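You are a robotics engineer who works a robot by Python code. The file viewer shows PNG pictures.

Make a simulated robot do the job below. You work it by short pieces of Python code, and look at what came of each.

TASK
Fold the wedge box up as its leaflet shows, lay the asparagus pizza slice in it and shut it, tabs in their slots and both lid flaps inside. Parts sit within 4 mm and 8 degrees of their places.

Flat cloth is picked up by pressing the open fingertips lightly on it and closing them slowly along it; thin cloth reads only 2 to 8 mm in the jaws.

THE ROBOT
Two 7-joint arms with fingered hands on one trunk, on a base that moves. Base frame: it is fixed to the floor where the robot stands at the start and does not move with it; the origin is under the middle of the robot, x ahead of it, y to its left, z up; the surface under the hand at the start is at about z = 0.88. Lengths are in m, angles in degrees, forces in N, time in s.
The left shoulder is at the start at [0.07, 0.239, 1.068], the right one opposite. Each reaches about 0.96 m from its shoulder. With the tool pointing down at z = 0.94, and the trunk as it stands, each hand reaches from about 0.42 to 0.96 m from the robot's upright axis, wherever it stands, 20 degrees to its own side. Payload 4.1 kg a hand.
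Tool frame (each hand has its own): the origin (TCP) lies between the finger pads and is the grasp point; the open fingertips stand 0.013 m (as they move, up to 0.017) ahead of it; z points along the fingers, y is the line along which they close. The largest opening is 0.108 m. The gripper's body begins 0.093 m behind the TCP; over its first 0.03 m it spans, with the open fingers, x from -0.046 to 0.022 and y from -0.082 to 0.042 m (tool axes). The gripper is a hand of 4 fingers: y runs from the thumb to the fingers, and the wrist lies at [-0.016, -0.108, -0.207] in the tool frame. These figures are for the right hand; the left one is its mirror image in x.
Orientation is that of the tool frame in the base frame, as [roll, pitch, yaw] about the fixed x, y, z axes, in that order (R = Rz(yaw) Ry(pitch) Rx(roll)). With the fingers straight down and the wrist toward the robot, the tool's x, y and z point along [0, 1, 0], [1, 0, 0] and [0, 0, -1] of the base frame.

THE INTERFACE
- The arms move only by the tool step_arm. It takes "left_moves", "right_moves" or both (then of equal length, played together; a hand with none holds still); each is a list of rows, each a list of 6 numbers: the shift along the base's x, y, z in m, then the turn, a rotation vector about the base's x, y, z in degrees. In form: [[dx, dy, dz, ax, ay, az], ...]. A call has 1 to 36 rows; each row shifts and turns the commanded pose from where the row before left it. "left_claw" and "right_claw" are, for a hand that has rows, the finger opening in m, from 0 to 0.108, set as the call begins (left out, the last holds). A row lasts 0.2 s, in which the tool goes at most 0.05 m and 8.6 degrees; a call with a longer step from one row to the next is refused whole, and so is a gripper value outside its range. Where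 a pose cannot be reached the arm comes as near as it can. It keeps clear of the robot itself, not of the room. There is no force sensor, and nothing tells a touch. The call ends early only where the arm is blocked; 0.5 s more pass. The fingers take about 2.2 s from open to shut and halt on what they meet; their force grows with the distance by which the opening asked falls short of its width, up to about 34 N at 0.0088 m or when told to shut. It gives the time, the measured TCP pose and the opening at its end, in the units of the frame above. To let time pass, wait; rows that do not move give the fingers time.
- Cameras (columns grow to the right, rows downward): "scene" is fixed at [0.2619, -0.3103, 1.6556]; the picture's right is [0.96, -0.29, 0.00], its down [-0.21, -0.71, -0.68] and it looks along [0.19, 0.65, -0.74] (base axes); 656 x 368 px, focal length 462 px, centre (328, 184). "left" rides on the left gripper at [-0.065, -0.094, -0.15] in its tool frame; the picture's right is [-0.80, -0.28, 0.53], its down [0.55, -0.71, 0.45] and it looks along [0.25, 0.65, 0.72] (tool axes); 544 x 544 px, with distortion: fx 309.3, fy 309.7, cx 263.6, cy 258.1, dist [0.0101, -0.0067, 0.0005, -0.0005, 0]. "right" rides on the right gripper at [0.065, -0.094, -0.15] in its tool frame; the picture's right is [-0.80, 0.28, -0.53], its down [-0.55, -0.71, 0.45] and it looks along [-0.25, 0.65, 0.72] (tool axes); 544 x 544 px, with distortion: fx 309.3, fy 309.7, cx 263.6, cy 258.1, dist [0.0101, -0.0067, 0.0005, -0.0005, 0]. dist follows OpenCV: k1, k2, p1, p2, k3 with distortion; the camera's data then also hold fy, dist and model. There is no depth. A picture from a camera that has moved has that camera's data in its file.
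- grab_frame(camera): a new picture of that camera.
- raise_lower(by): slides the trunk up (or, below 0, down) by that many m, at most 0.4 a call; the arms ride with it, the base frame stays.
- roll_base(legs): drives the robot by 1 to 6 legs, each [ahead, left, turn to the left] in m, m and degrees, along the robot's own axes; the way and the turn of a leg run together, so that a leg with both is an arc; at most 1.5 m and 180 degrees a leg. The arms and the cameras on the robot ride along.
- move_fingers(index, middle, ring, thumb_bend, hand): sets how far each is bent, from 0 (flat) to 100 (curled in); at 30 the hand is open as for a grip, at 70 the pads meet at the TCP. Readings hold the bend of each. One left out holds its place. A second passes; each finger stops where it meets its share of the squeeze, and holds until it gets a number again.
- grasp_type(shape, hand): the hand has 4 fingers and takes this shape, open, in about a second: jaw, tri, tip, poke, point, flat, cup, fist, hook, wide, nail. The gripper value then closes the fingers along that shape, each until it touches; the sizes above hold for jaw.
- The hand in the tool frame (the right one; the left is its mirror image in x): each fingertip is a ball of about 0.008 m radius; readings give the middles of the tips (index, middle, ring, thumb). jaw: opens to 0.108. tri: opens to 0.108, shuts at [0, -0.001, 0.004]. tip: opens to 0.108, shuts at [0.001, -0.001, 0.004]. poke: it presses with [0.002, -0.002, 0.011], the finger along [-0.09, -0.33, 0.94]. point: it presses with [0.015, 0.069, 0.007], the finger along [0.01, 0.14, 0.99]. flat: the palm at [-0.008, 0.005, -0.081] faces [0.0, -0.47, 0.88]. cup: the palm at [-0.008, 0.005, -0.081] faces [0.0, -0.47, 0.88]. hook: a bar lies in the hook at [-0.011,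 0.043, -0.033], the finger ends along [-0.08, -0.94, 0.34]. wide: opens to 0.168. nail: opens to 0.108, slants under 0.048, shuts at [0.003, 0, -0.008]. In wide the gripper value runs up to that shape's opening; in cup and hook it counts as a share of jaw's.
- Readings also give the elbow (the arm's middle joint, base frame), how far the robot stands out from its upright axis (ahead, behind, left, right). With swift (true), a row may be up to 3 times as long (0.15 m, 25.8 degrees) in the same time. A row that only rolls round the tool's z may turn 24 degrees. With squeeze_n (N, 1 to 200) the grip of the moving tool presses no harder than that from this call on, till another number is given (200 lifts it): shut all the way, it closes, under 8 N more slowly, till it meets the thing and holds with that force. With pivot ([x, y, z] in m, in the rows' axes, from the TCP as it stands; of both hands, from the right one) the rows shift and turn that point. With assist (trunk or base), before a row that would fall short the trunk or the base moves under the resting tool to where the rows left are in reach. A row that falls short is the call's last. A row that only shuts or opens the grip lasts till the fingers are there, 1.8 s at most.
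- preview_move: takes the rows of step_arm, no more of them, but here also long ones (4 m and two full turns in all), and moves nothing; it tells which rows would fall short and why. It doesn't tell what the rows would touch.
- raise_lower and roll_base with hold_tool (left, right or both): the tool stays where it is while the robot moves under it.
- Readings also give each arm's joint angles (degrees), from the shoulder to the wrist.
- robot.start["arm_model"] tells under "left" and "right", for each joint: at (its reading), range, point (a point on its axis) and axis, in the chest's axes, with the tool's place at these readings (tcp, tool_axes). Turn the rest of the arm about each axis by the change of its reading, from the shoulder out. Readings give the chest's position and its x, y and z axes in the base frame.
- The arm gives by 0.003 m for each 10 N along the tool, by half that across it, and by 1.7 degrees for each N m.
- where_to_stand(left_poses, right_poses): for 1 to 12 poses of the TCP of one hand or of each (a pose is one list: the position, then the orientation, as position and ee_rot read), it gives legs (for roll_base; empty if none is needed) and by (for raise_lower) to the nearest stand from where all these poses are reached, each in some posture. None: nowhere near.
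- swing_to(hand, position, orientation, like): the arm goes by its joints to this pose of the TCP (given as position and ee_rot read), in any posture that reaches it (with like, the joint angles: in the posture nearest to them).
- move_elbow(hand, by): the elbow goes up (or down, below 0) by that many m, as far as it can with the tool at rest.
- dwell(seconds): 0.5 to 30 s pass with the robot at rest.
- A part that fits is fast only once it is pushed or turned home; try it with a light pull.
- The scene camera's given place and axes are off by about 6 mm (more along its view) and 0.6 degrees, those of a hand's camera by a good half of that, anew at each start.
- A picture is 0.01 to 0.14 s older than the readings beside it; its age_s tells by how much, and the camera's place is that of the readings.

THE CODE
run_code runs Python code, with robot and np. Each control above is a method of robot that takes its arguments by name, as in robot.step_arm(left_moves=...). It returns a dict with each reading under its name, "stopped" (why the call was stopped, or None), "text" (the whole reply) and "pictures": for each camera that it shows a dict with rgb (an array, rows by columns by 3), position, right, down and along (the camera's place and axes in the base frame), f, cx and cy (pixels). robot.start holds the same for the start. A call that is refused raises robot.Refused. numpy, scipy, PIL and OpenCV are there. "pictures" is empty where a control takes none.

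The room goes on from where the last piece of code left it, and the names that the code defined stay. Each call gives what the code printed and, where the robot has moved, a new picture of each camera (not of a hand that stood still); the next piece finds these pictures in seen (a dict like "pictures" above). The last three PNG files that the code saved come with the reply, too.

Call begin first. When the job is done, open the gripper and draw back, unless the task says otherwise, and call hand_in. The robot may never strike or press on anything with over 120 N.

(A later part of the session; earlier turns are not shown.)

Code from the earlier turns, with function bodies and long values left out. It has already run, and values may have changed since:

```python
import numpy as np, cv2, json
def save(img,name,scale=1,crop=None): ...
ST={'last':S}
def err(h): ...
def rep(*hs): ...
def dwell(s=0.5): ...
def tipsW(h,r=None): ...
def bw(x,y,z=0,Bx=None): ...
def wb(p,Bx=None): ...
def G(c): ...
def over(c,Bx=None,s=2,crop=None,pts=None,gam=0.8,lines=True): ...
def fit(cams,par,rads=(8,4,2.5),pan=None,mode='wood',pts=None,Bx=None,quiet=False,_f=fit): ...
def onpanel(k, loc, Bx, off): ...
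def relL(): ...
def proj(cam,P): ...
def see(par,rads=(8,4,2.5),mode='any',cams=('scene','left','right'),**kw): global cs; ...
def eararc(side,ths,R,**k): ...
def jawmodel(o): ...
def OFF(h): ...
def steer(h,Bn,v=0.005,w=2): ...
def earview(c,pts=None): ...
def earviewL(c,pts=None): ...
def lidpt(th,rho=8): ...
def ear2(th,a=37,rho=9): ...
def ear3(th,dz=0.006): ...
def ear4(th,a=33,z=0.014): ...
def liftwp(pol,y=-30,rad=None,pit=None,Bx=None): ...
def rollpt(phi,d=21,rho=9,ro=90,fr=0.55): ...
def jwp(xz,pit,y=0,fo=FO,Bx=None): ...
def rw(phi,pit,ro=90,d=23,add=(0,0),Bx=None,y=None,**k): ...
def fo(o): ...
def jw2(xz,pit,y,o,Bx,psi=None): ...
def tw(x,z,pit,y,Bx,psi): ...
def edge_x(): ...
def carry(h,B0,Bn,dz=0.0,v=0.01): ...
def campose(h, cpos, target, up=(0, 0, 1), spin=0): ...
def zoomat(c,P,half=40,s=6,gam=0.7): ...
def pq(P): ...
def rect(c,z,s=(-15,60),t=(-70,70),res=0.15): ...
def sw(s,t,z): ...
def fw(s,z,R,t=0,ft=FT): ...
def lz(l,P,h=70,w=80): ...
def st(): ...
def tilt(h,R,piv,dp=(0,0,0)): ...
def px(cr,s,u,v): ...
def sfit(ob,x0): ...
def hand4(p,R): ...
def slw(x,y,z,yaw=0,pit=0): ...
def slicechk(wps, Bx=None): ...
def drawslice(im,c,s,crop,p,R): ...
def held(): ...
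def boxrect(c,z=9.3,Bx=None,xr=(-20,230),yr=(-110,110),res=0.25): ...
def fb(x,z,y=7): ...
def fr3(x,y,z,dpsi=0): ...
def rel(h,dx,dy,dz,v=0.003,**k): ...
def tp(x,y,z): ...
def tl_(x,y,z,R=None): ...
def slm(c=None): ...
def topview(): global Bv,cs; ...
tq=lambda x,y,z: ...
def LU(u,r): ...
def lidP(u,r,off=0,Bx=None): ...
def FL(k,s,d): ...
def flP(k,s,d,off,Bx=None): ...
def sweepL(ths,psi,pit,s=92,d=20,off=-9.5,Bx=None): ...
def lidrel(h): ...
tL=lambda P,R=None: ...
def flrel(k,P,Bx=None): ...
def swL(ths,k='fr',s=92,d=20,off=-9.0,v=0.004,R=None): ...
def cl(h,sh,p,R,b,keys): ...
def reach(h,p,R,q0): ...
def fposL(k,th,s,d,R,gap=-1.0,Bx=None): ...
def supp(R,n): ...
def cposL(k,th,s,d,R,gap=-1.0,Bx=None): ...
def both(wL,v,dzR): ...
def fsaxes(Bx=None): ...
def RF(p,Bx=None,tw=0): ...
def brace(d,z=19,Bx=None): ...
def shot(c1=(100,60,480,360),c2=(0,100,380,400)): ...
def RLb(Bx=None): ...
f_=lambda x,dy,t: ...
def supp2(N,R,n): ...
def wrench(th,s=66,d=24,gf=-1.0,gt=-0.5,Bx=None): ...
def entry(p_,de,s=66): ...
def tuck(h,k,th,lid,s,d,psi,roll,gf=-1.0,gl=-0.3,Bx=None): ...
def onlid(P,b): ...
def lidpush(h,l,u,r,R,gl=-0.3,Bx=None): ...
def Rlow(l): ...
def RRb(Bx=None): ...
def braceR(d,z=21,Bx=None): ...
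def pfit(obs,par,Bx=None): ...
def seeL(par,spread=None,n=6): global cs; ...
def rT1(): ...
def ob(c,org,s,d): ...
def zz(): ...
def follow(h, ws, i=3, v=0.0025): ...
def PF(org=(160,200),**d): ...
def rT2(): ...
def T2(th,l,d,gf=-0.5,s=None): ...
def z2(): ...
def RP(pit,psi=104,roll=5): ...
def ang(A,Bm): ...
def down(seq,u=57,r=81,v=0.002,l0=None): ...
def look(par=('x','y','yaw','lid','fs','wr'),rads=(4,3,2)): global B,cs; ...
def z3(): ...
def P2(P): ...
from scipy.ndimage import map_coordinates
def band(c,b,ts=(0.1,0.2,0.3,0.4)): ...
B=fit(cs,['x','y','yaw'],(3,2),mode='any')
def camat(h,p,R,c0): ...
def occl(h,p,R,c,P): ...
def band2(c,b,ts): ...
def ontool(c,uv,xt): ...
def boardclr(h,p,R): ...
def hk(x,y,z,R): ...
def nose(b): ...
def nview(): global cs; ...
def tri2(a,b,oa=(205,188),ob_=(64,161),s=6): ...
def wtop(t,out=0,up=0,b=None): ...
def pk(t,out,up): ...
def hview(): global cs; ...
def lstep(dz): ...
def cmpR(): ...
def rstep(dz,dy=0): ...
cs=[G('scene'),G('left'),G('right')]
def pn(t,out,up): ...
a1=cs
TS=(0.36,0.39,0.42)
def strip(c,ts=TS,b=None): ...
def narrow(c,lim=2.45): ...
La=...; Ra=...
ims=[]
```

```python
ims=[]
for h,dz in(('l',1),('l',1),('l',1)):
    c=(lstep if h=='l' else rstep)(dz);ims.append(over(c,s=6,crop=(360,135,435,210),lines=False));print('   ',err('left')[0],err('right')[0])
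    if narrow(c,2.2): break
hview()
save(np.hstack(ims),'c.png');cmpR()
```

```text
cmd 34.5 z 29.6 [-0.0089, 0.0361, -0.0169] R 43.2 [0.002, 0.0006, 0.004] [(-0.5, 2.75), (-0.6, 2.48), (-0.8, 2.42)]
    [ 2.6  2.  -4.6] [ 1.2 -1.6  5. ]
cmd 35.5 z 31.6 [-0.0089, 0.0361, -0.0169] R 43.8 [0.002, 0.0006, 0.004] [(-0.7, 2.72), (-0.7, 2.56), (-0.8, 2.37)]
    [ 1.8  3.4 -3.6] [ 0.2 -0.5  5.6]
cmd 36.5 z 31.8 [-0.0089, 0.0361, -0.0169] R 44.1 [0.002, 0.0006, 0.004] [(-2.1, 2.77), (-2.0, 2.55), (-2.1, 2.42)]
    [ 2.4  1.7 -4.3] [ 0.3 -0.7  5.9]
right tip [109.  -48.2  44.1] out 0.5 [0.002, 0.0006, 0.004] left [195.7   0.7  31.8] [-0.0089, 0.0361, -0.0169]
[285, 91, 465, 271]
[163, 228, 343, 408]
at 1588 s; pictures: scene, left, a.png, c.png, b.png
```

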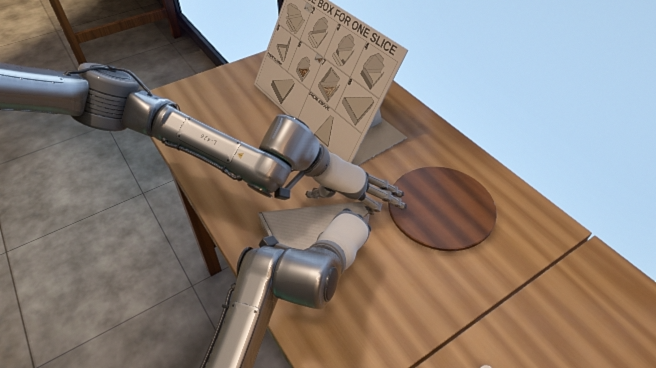

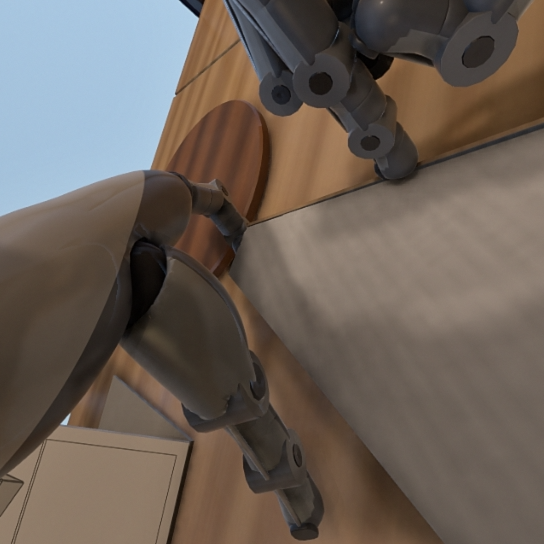

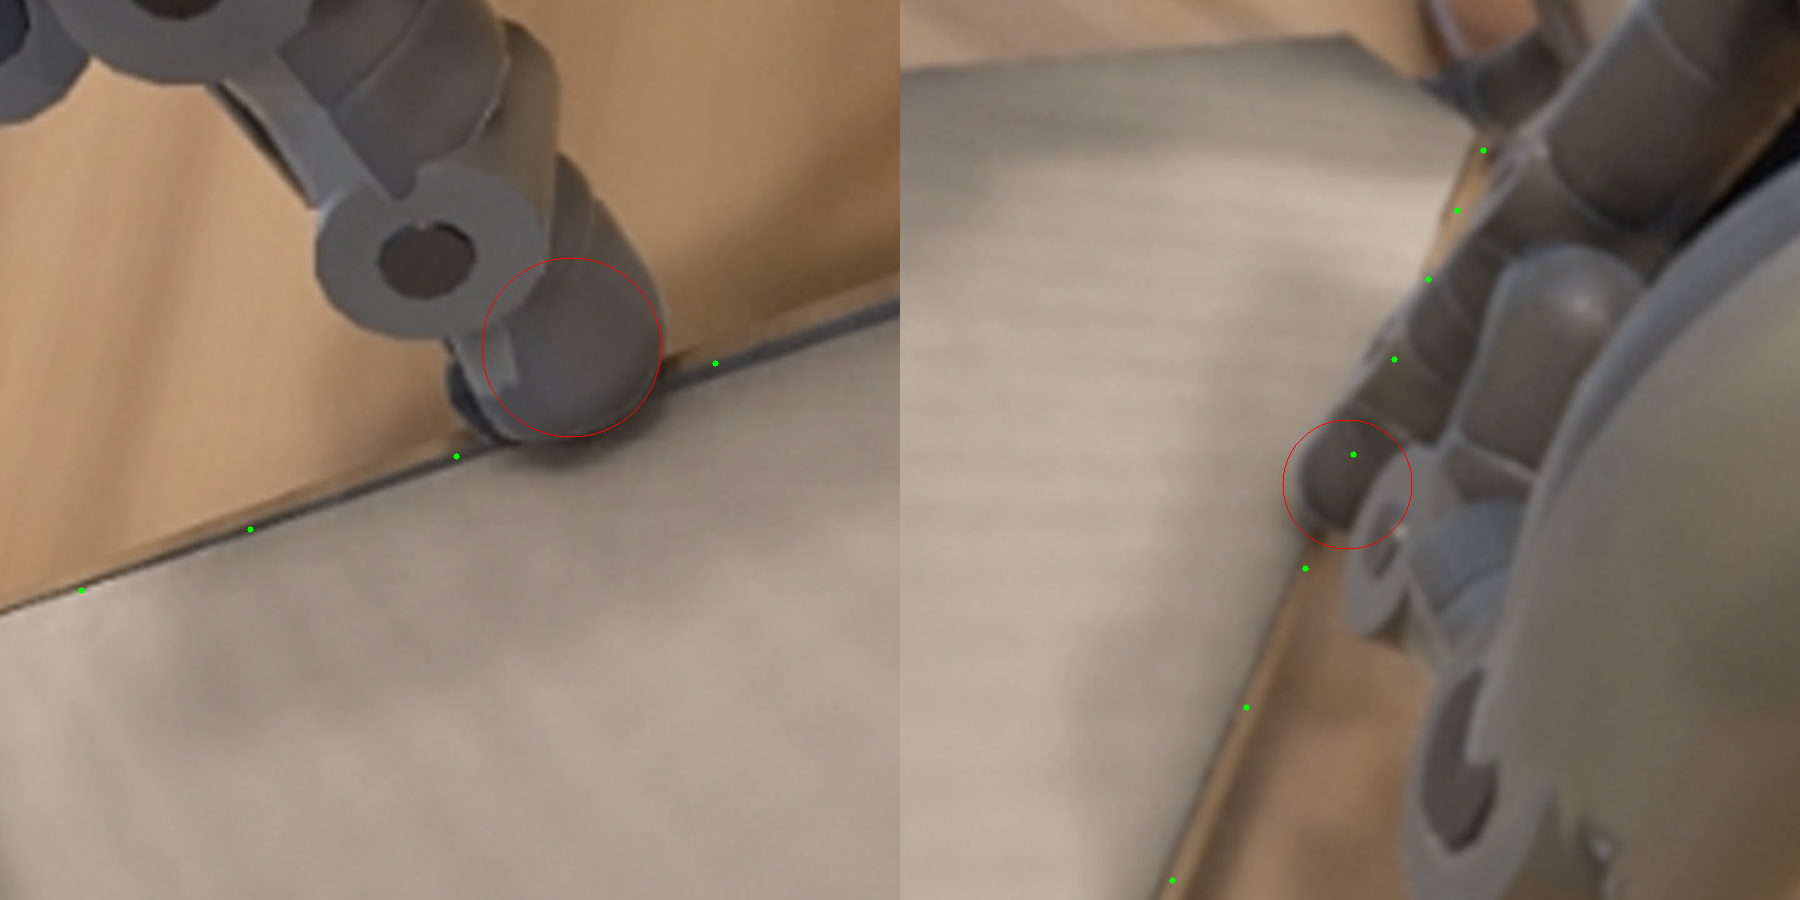

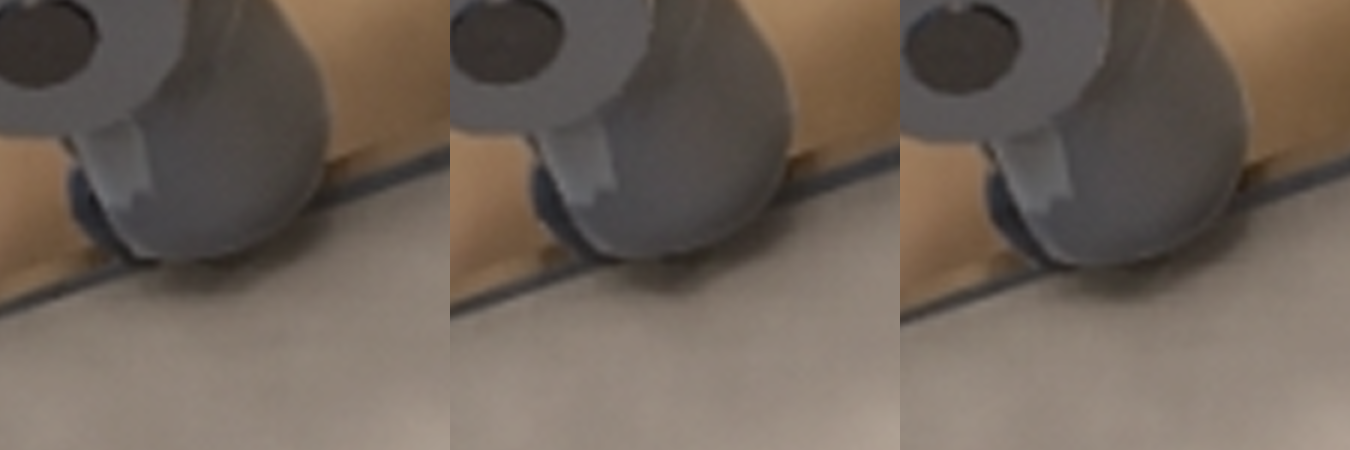

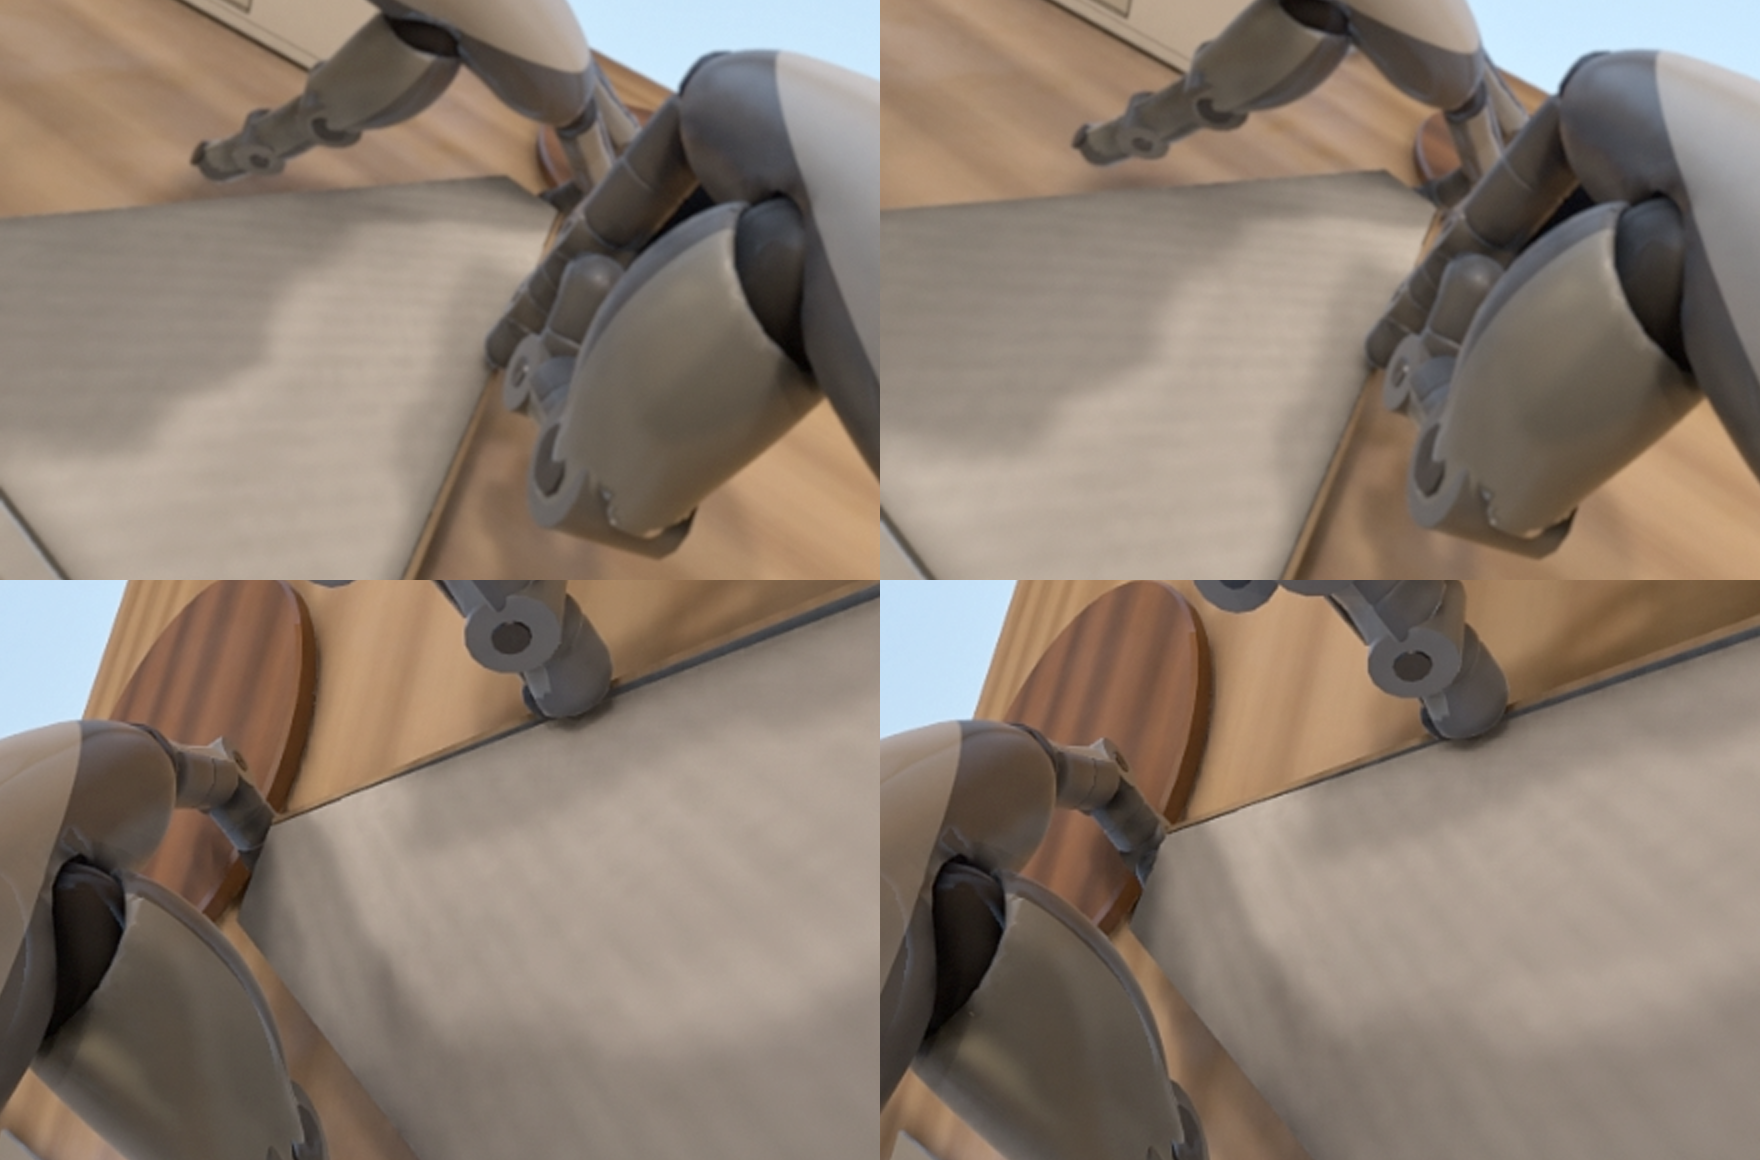

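```python
b1=dict(B);fit([La,Ra],['x','y','z','yaw','pitch','roll'],(5,3,2),mode='any',Bx=b1)
b2=dict(b1);fit([cs[1],cs[2]],['x','y','z','yaw','pitch','roll'],(6,4,2),mode='any',Bx=b2)
for b in(b1,b2): print(np.round([onpanel('base',q,b,0)[2]*1000 for q in[(0,85),(0,-85),(202,0)]],1))
save(np.hstack([over(Ra,b1,s=1.7),over(cs[2],b2,s=1.7)]),'a.png')
A=Ra['rgb'].astype(float).mean(2);C=cs[2]['rgb'].astype(float).mean(2)
save(cv2.resize(np.clip(np.dstack([A,C*A.mean()/C.mean(),C*A.mean()/C.mean()])*1.4,0,255).astype(np.uint8)[200:544,0:320],None,fx=3,fy=3),'b.png')
save(over(cs[0],s=7,crop=(240,170,420,300),lines=False),'c.png')
```

```text
{'x': 90.4, 'y': 10.0, 'z': 4.3, 'yaw': -7.9, 'pitch': 1.0, 'roll': -2.0} [88, 116]
{'x': 89.9, 'y': 9.9, 'z': 6.9, 'yaw': -7.5, 'pitch': 0.3, 'roll': 0.2} [88, 125]
[1.3 7.3 0.9]
[7.2 6.5 5.7]
at 1588 s; pictures: a.png, b.png, c.png
```

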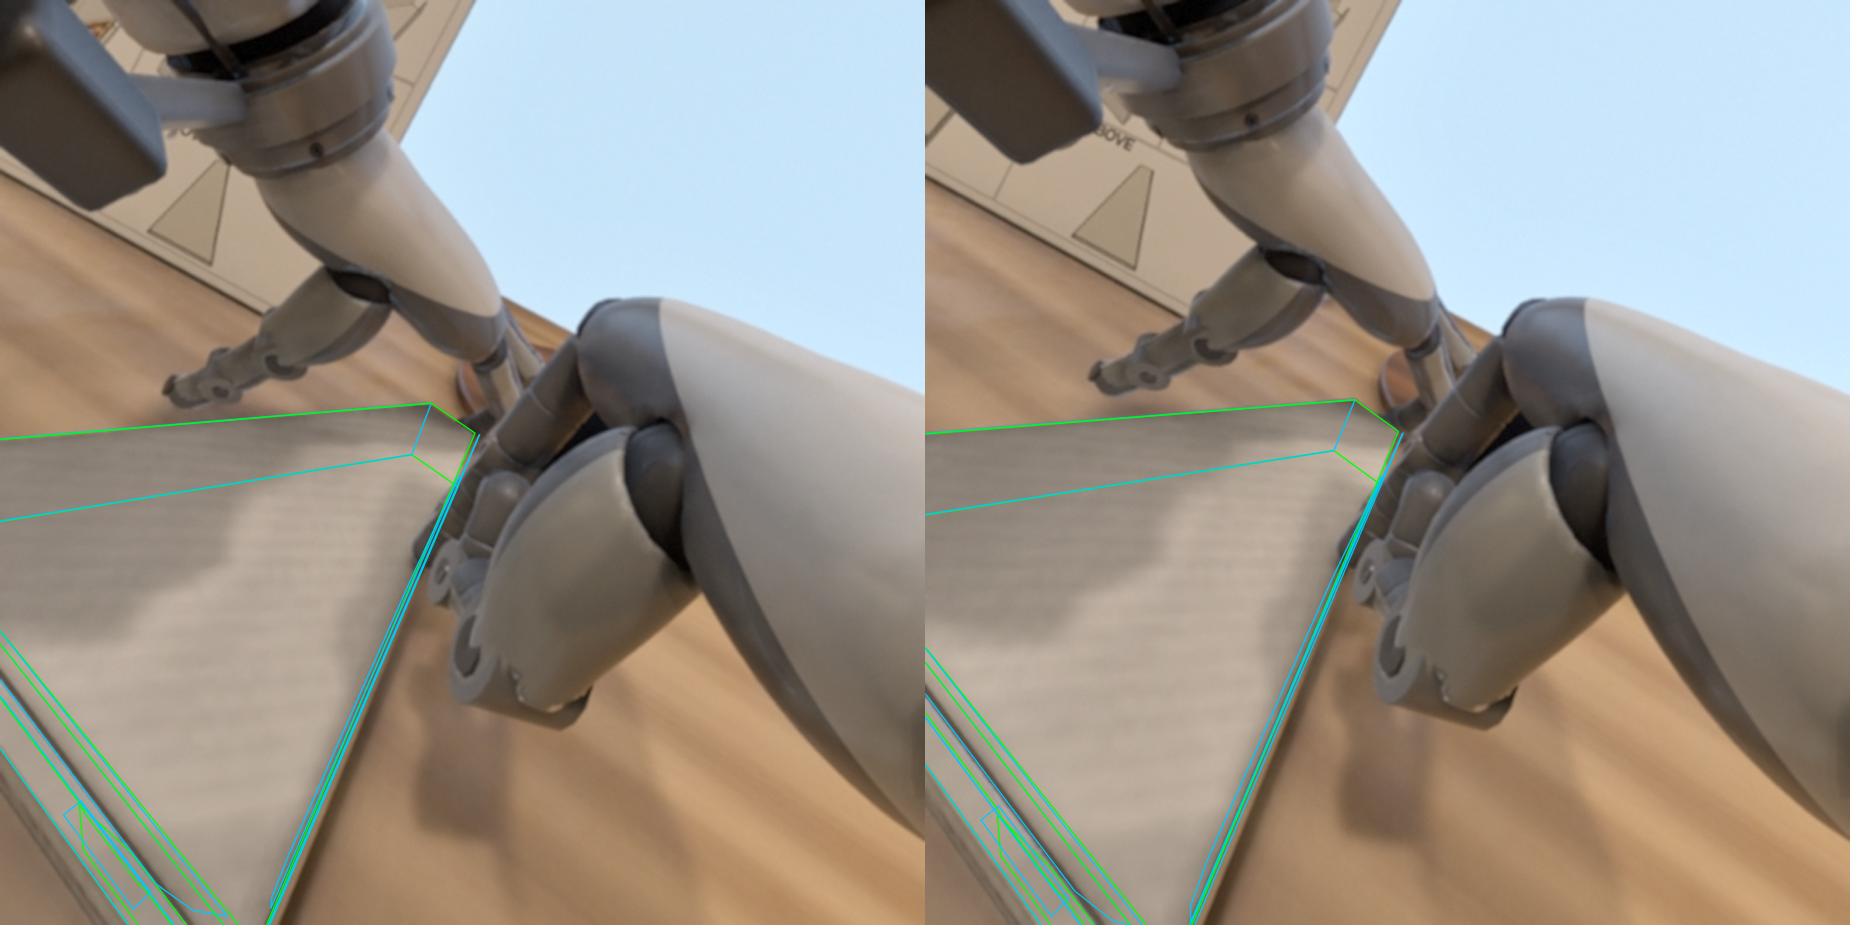

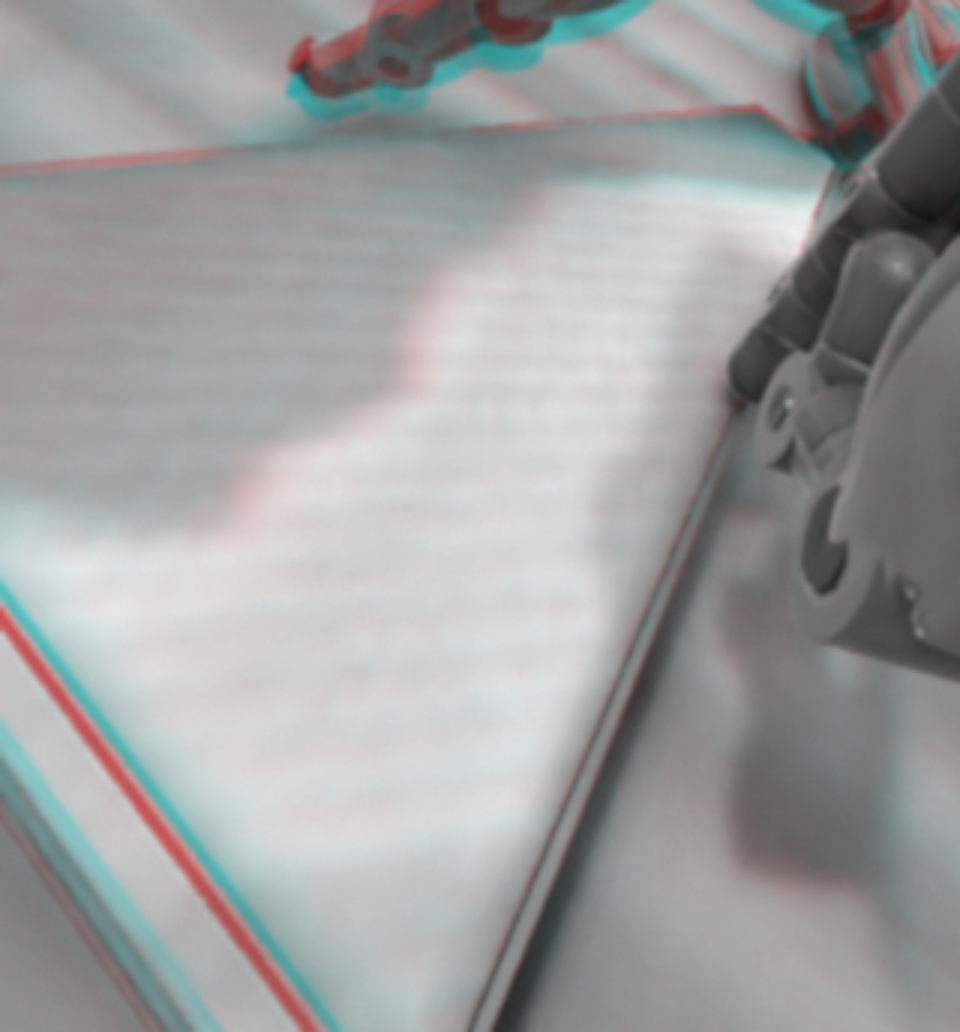

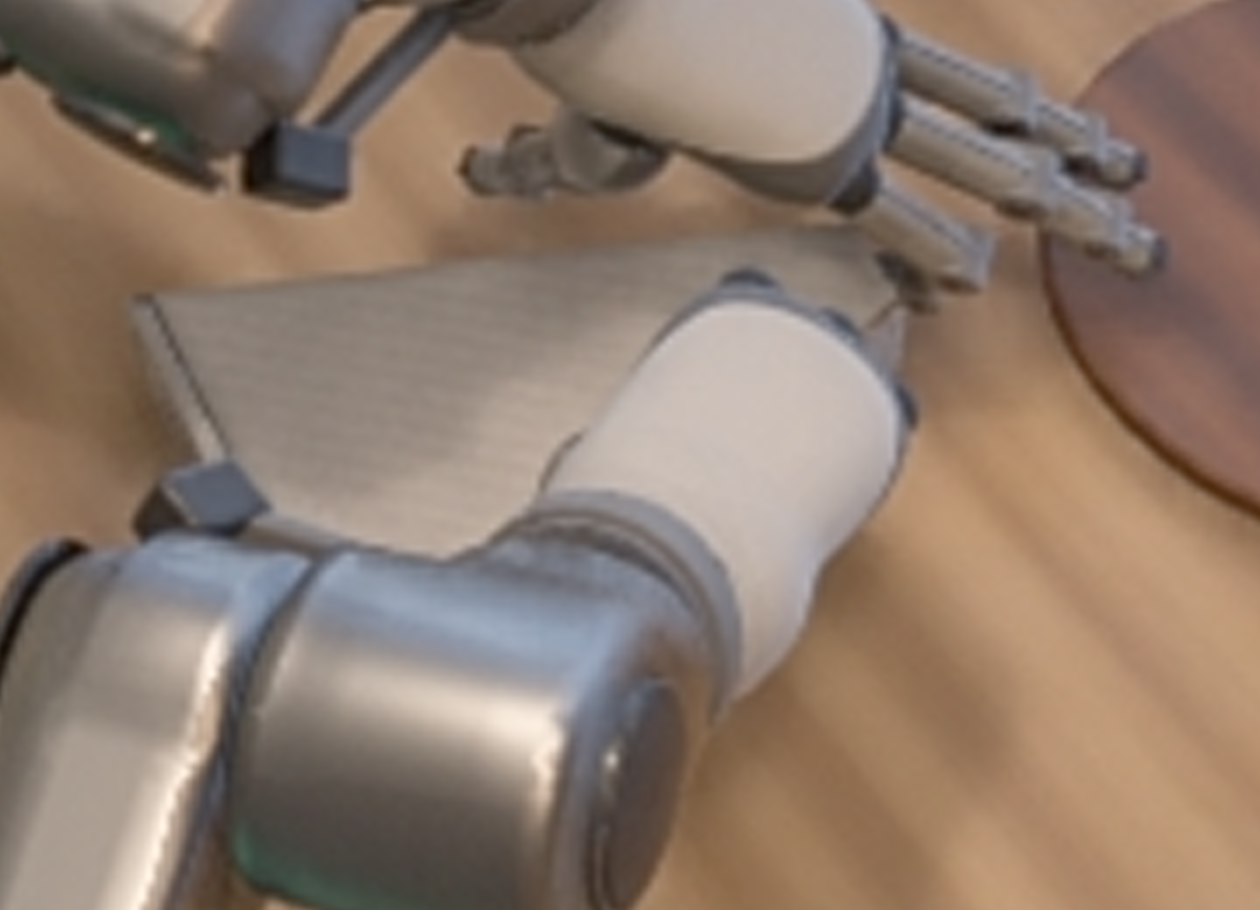

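```python
save(np.hstack([over(x,s=14,crop=(248,198,308,248),lines=False) for x in(a1[0],cs[0])]),'a.png')
A=a1[0]['rgb'].astype(np.float32).mean(2);C=cs[0]['rgb'].astype(np.float32).mean(2)
for nm,(x0,y0,x1,y1) in dict(corner=(252,204,280,228),bg=(420,160,500,250)).items():
    W=np.eye(2,3,dtype=np.float32);W[:,2]=(x0,y0)
    cc,W=cv2.findTransformECC(A[y0:y1,x0:x1],C,W,cv2.MOTION_TRANSLATION,(3,100,1e-6),None,1);print(nm,np.round(W[:,2]-(x0,y0),2),round(cc,3))
P=bw(0,85,37);print([np.round(proj(cs[0],(P+d)[None])[0]-proj(cs[0],P[None])[0],2) for d in np.eye(3)*0.001])
```

```text
corner [-1.06 -1.1 ] 0.987
bg [0.01 0.02] 0.998
[array([ 0.43, -0.21]), array([-0.23, -0.32]), array([-0.05, -0.31])]
at 1588 s; pictures: a.png
```

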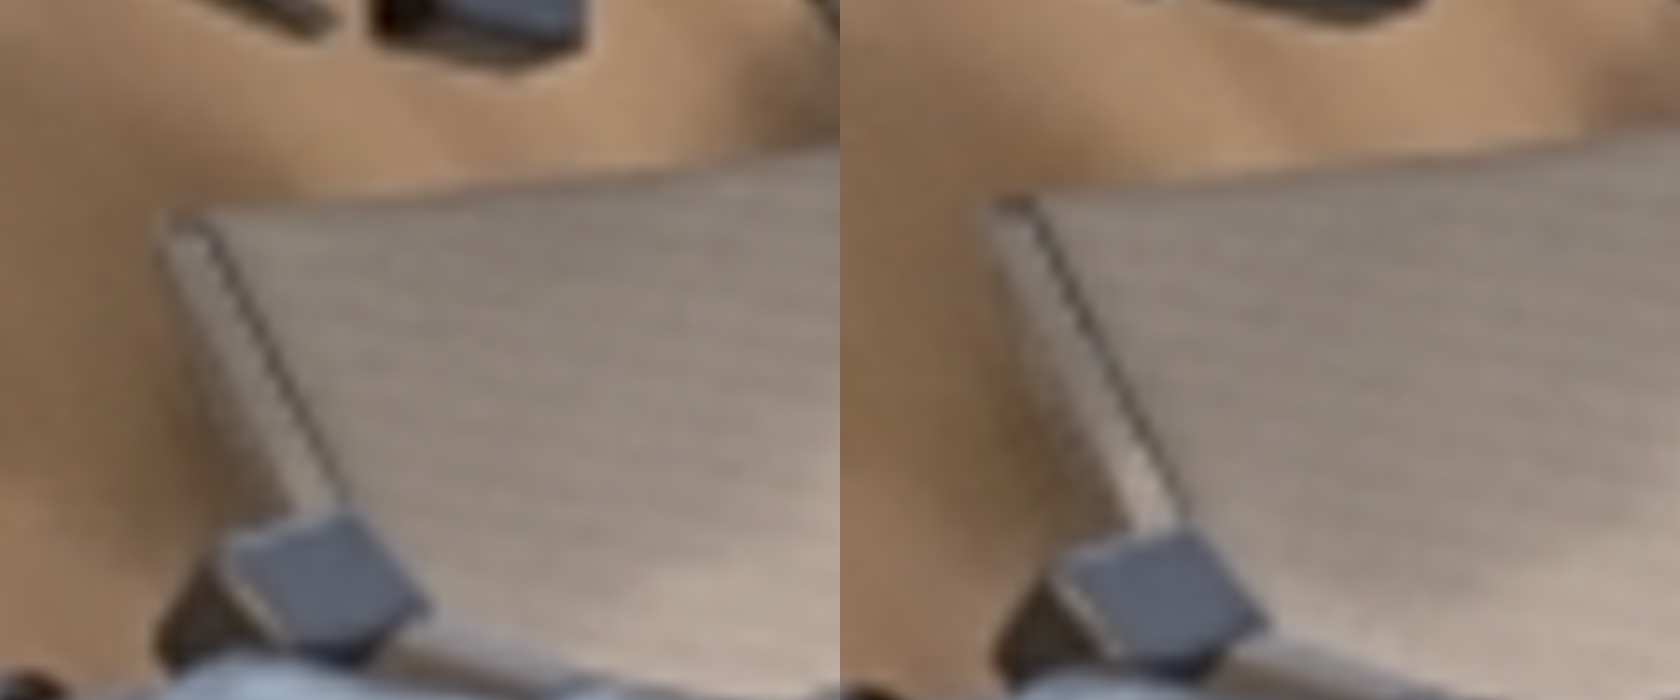

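```python
def corner():
    A=a1[0]['rgb'].astype(np.float32).mean(2);C=G('scene')['rgb'].astype(np.float32).mean(2);x0,y0,x1,y1=252,204,280,228
    W=np.eye(2,3,dtype=np.float32);W[:,2]=(x0,y0)
    cc,W=cv2.findTransformECC(A[y0:y1,x0:x1],C,W,cv2.MOTION_TRANSLATION,(3,100,1e-6),None,1);return np.round(W[:,2]-(x0,y0),2)
ims=[]
for dz,dy in((0,1.0),(-1,0),(-1,0)):
    c=rstep(dz,dy);ims.append(over(c,s=6,crop=(360,135,435,210),lines=False));print('   corner',corner())
    if narrow(c,2.1): break
hview()
save(np.hstack(ims),'c.png')
```

```text
L z 31.8 [-0.0089, 0.0361, -0.0169] [ 2.4  1.6 -4.3] R 44.1 [0.002, 0.0006, 0.004] [ 0.6 -1.7  5.9] [(-2.0, 2.55), (-2.0, 2.37), (-2.1, 2.36)]
   corner [-1.03 -1.24]
L z 31.5 [-0.0089, 0.0361, -0.0169] [ 2.5  1.8 -4.6] R 43.8 [0.002, 0.0006, 0.004] [ 0.4 -1.4  6.6] [(-1.3, 2.49), (-1.3, 2.31), (-1.3, 2.17)]
   corner [-1.17 -1.32]
L z 31.2 [-0.0089, 0.0361, -0.0169] [ 2.5  1.8 -4.8] R 43.3 [0.002, 0.0012, 0.0035] [ 0.5 -4.2  6.4] [(-2.0, 2.31), (-1.8, 2.19), (-1.7, 2.04)]
   corner [-1.46 -2.06]
right tip [109.9 -50.6  43.3] out 3.1 [0.002, 0.0012, 0.0035] left [195.8   0.8  31.2] [-0.0089, 0.0361, -0.0169]
[285, 90, 465, 270]
[164, 226, 344, 406]
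at 1591 s; pictures: scene, a.png, c.png
```

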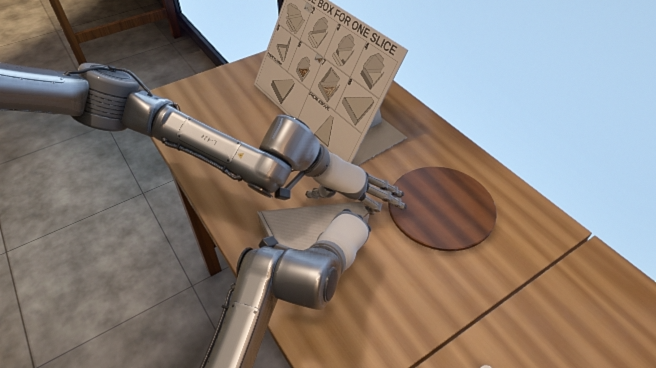

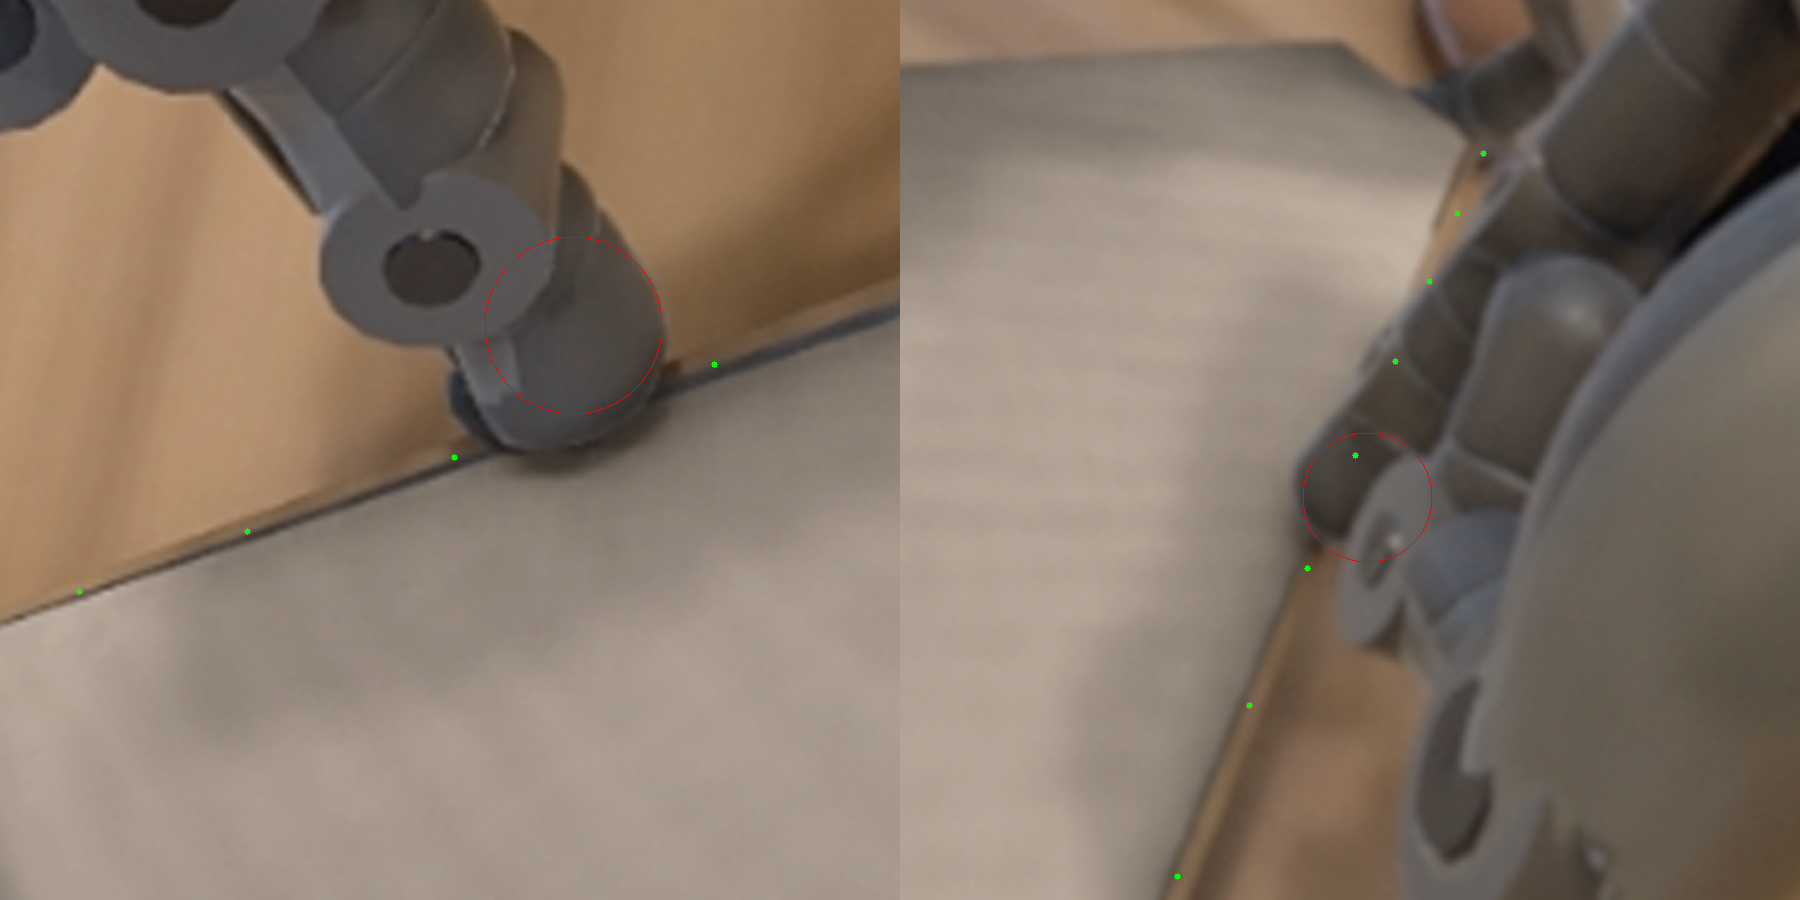

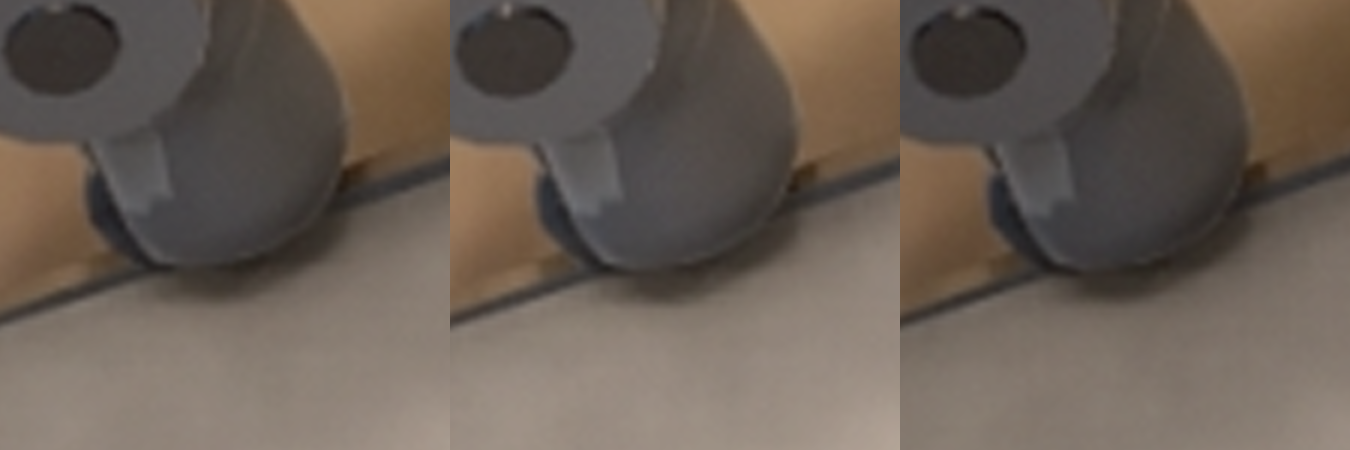

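```python
ims=[]
for dz,dy in((0,1.0),(-1,0)):
    c=rstep(dz,dy);ims.append(over(c,s=6,crop=(360,135,435,210),lines=False));print('   corner',corner())
    if narrow(c,1.7): break
for i in range(2):
    dwell(1.5);c=G('left');print(strip(c),corner());ims.append(over(c,s=6,crop=(360,135,435,210),lines=False))
hview()
save(np.hstack(ims),'c.png')
```

```text
L z 31.0 [-0.0087, 0.0362, -0.0165] [ 2.5  1.8 -4.7] R 43.4 [0.0012, 0.0006, 0.003] [ 1.  -5.   6.5] [(-1.8, 2.2), (-1.6, 2.13), (-1.4, 1.98)]
   corner [-1.55 -2.12]
L z 32.5 [-0.0078, 0.036, -0.0166] [ 1.9  3.6 -3.5] R 43.1 [0.0013, 0.0015, 0.0032] [ 1.  -1.9  7.1] [(-0.1, 2.15), (0.1, 1.96), (0.1, 1.99)]
   corner [-1.66 -1.89]
[(6.3, 2.05), (6.5, 2.09), (6.9, 1.94)] [-5.42 -2.25]
[(17.3, 2.0), (17.1, 2.04), (17.0, 2.0)] [-2.82 -0.67]
right tip [101.7 -49.5  42.4] out -0.6 [0.0036, -0.0066, -0.0005] left [196.4   1.5  34.1] [-0.0081, 0.0373, -0.0172]
[287, 93, 467, 273]
[168, 226, 348, 406]
at 1597 s; pictures: scene, a.png, c.png
```

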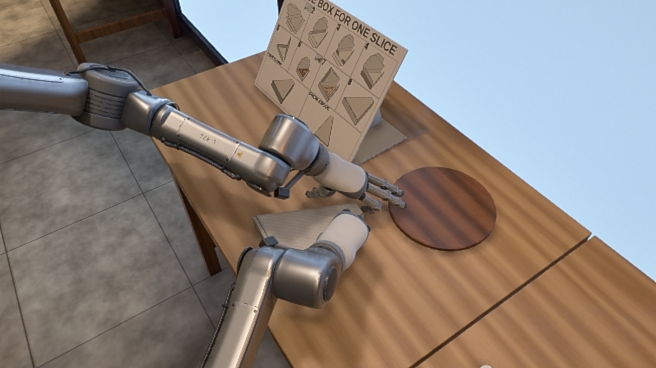

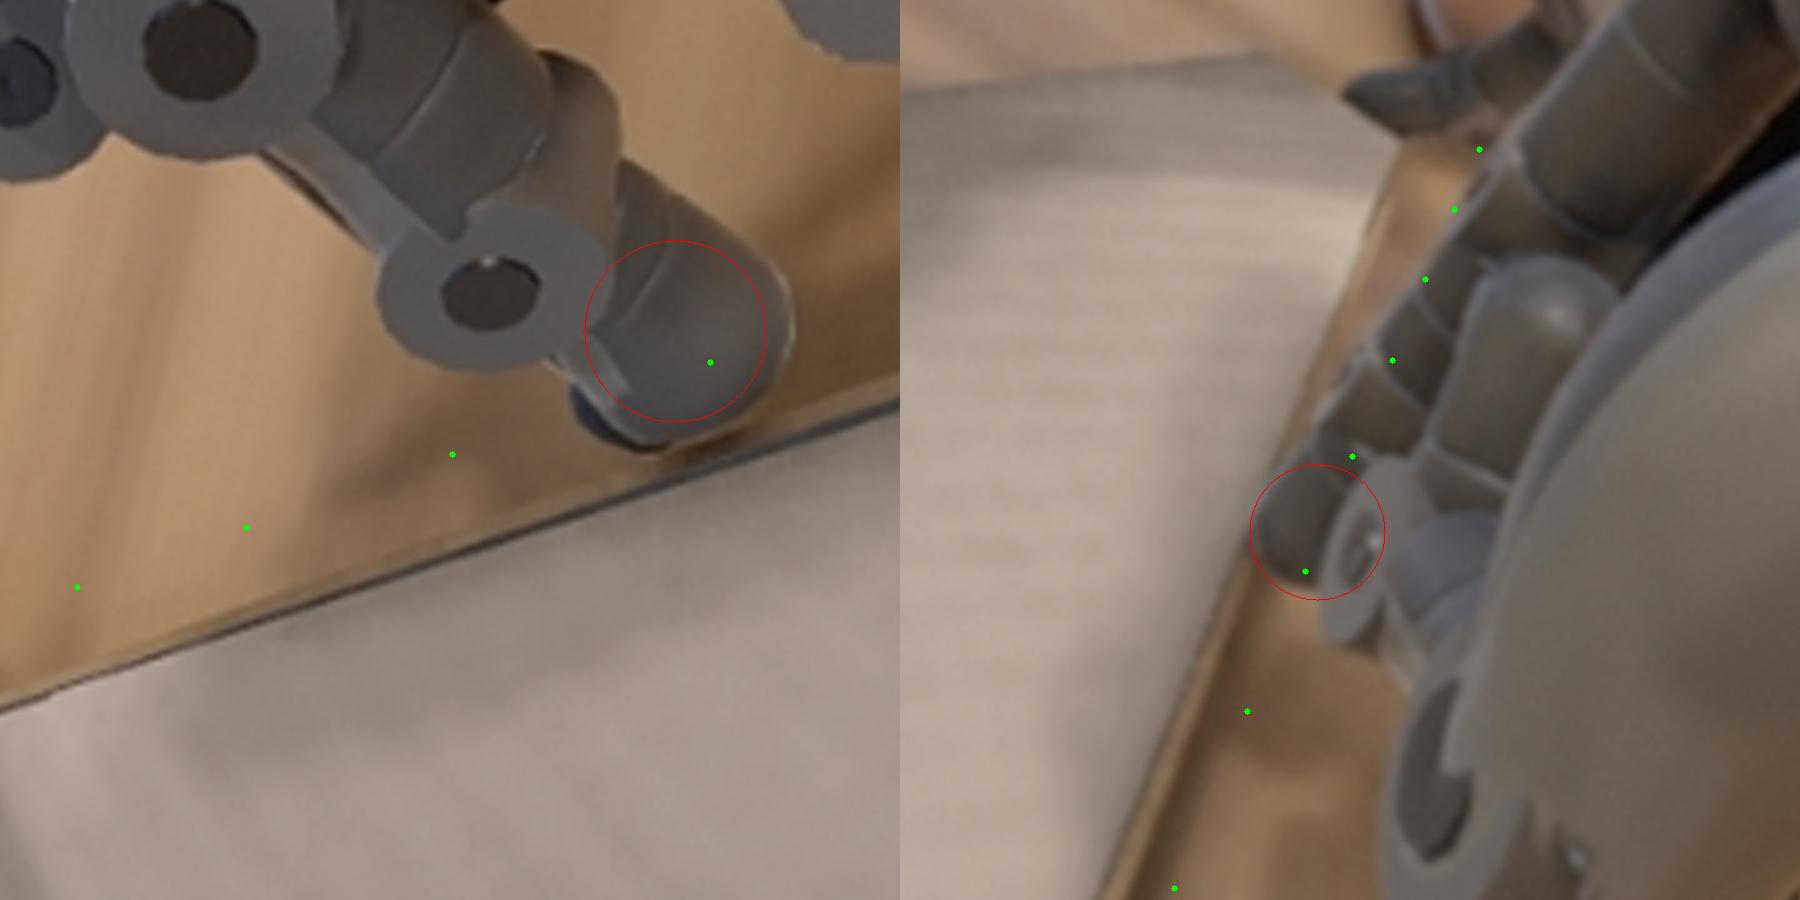

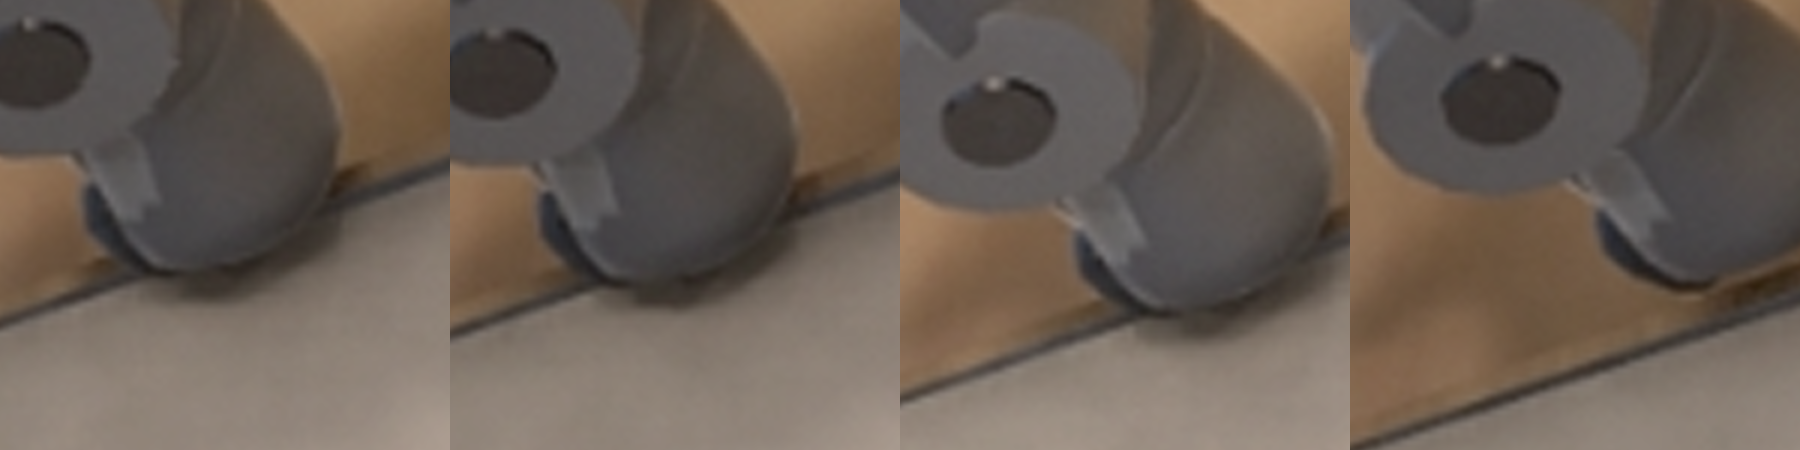

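```python
rel('right',1,-4,6,v=0.003)
rel('left',0,0,-8,v=0.002);rel('left',8,-5,0,v=0.003)
rel('right',5,-25,30,v=0.01);dwell(0.5)
cs=[G('scene'),G('left'),G('right')]
B['x']-=0.012;B['y']+=0.008
fit(cs,['x','y','yaw'],(14,8,4,2.5),mode='any');print(np.round(wb(tipsW('left')),1),strip(cs[1]),ST['last']['right_fingertips'][0])
save(np.hstack([over(cs[1],s=1.7),over(cs[2],s=1.7)]),'a.png');save(over(cs[0],s=6,crop=(230,160,430,300)),'b.png')
```

```text
{'x': 80.4, 'y': 10.2, 'yaw': -5.3} [121, 75, 188]
[[214.5 -11.8  26.6]
 [283.3 -48.5  34.9]
 [292.4 -24.8  46. ]
 [135.8  80.8  22.5]] [(23.8, 1.02), (12.1, 2.26), (5.8, 2.0)] [0.0017, 0.0009, 0.0035]
at 1602 s; pictures: scene, right, left, a.png, b.png
```

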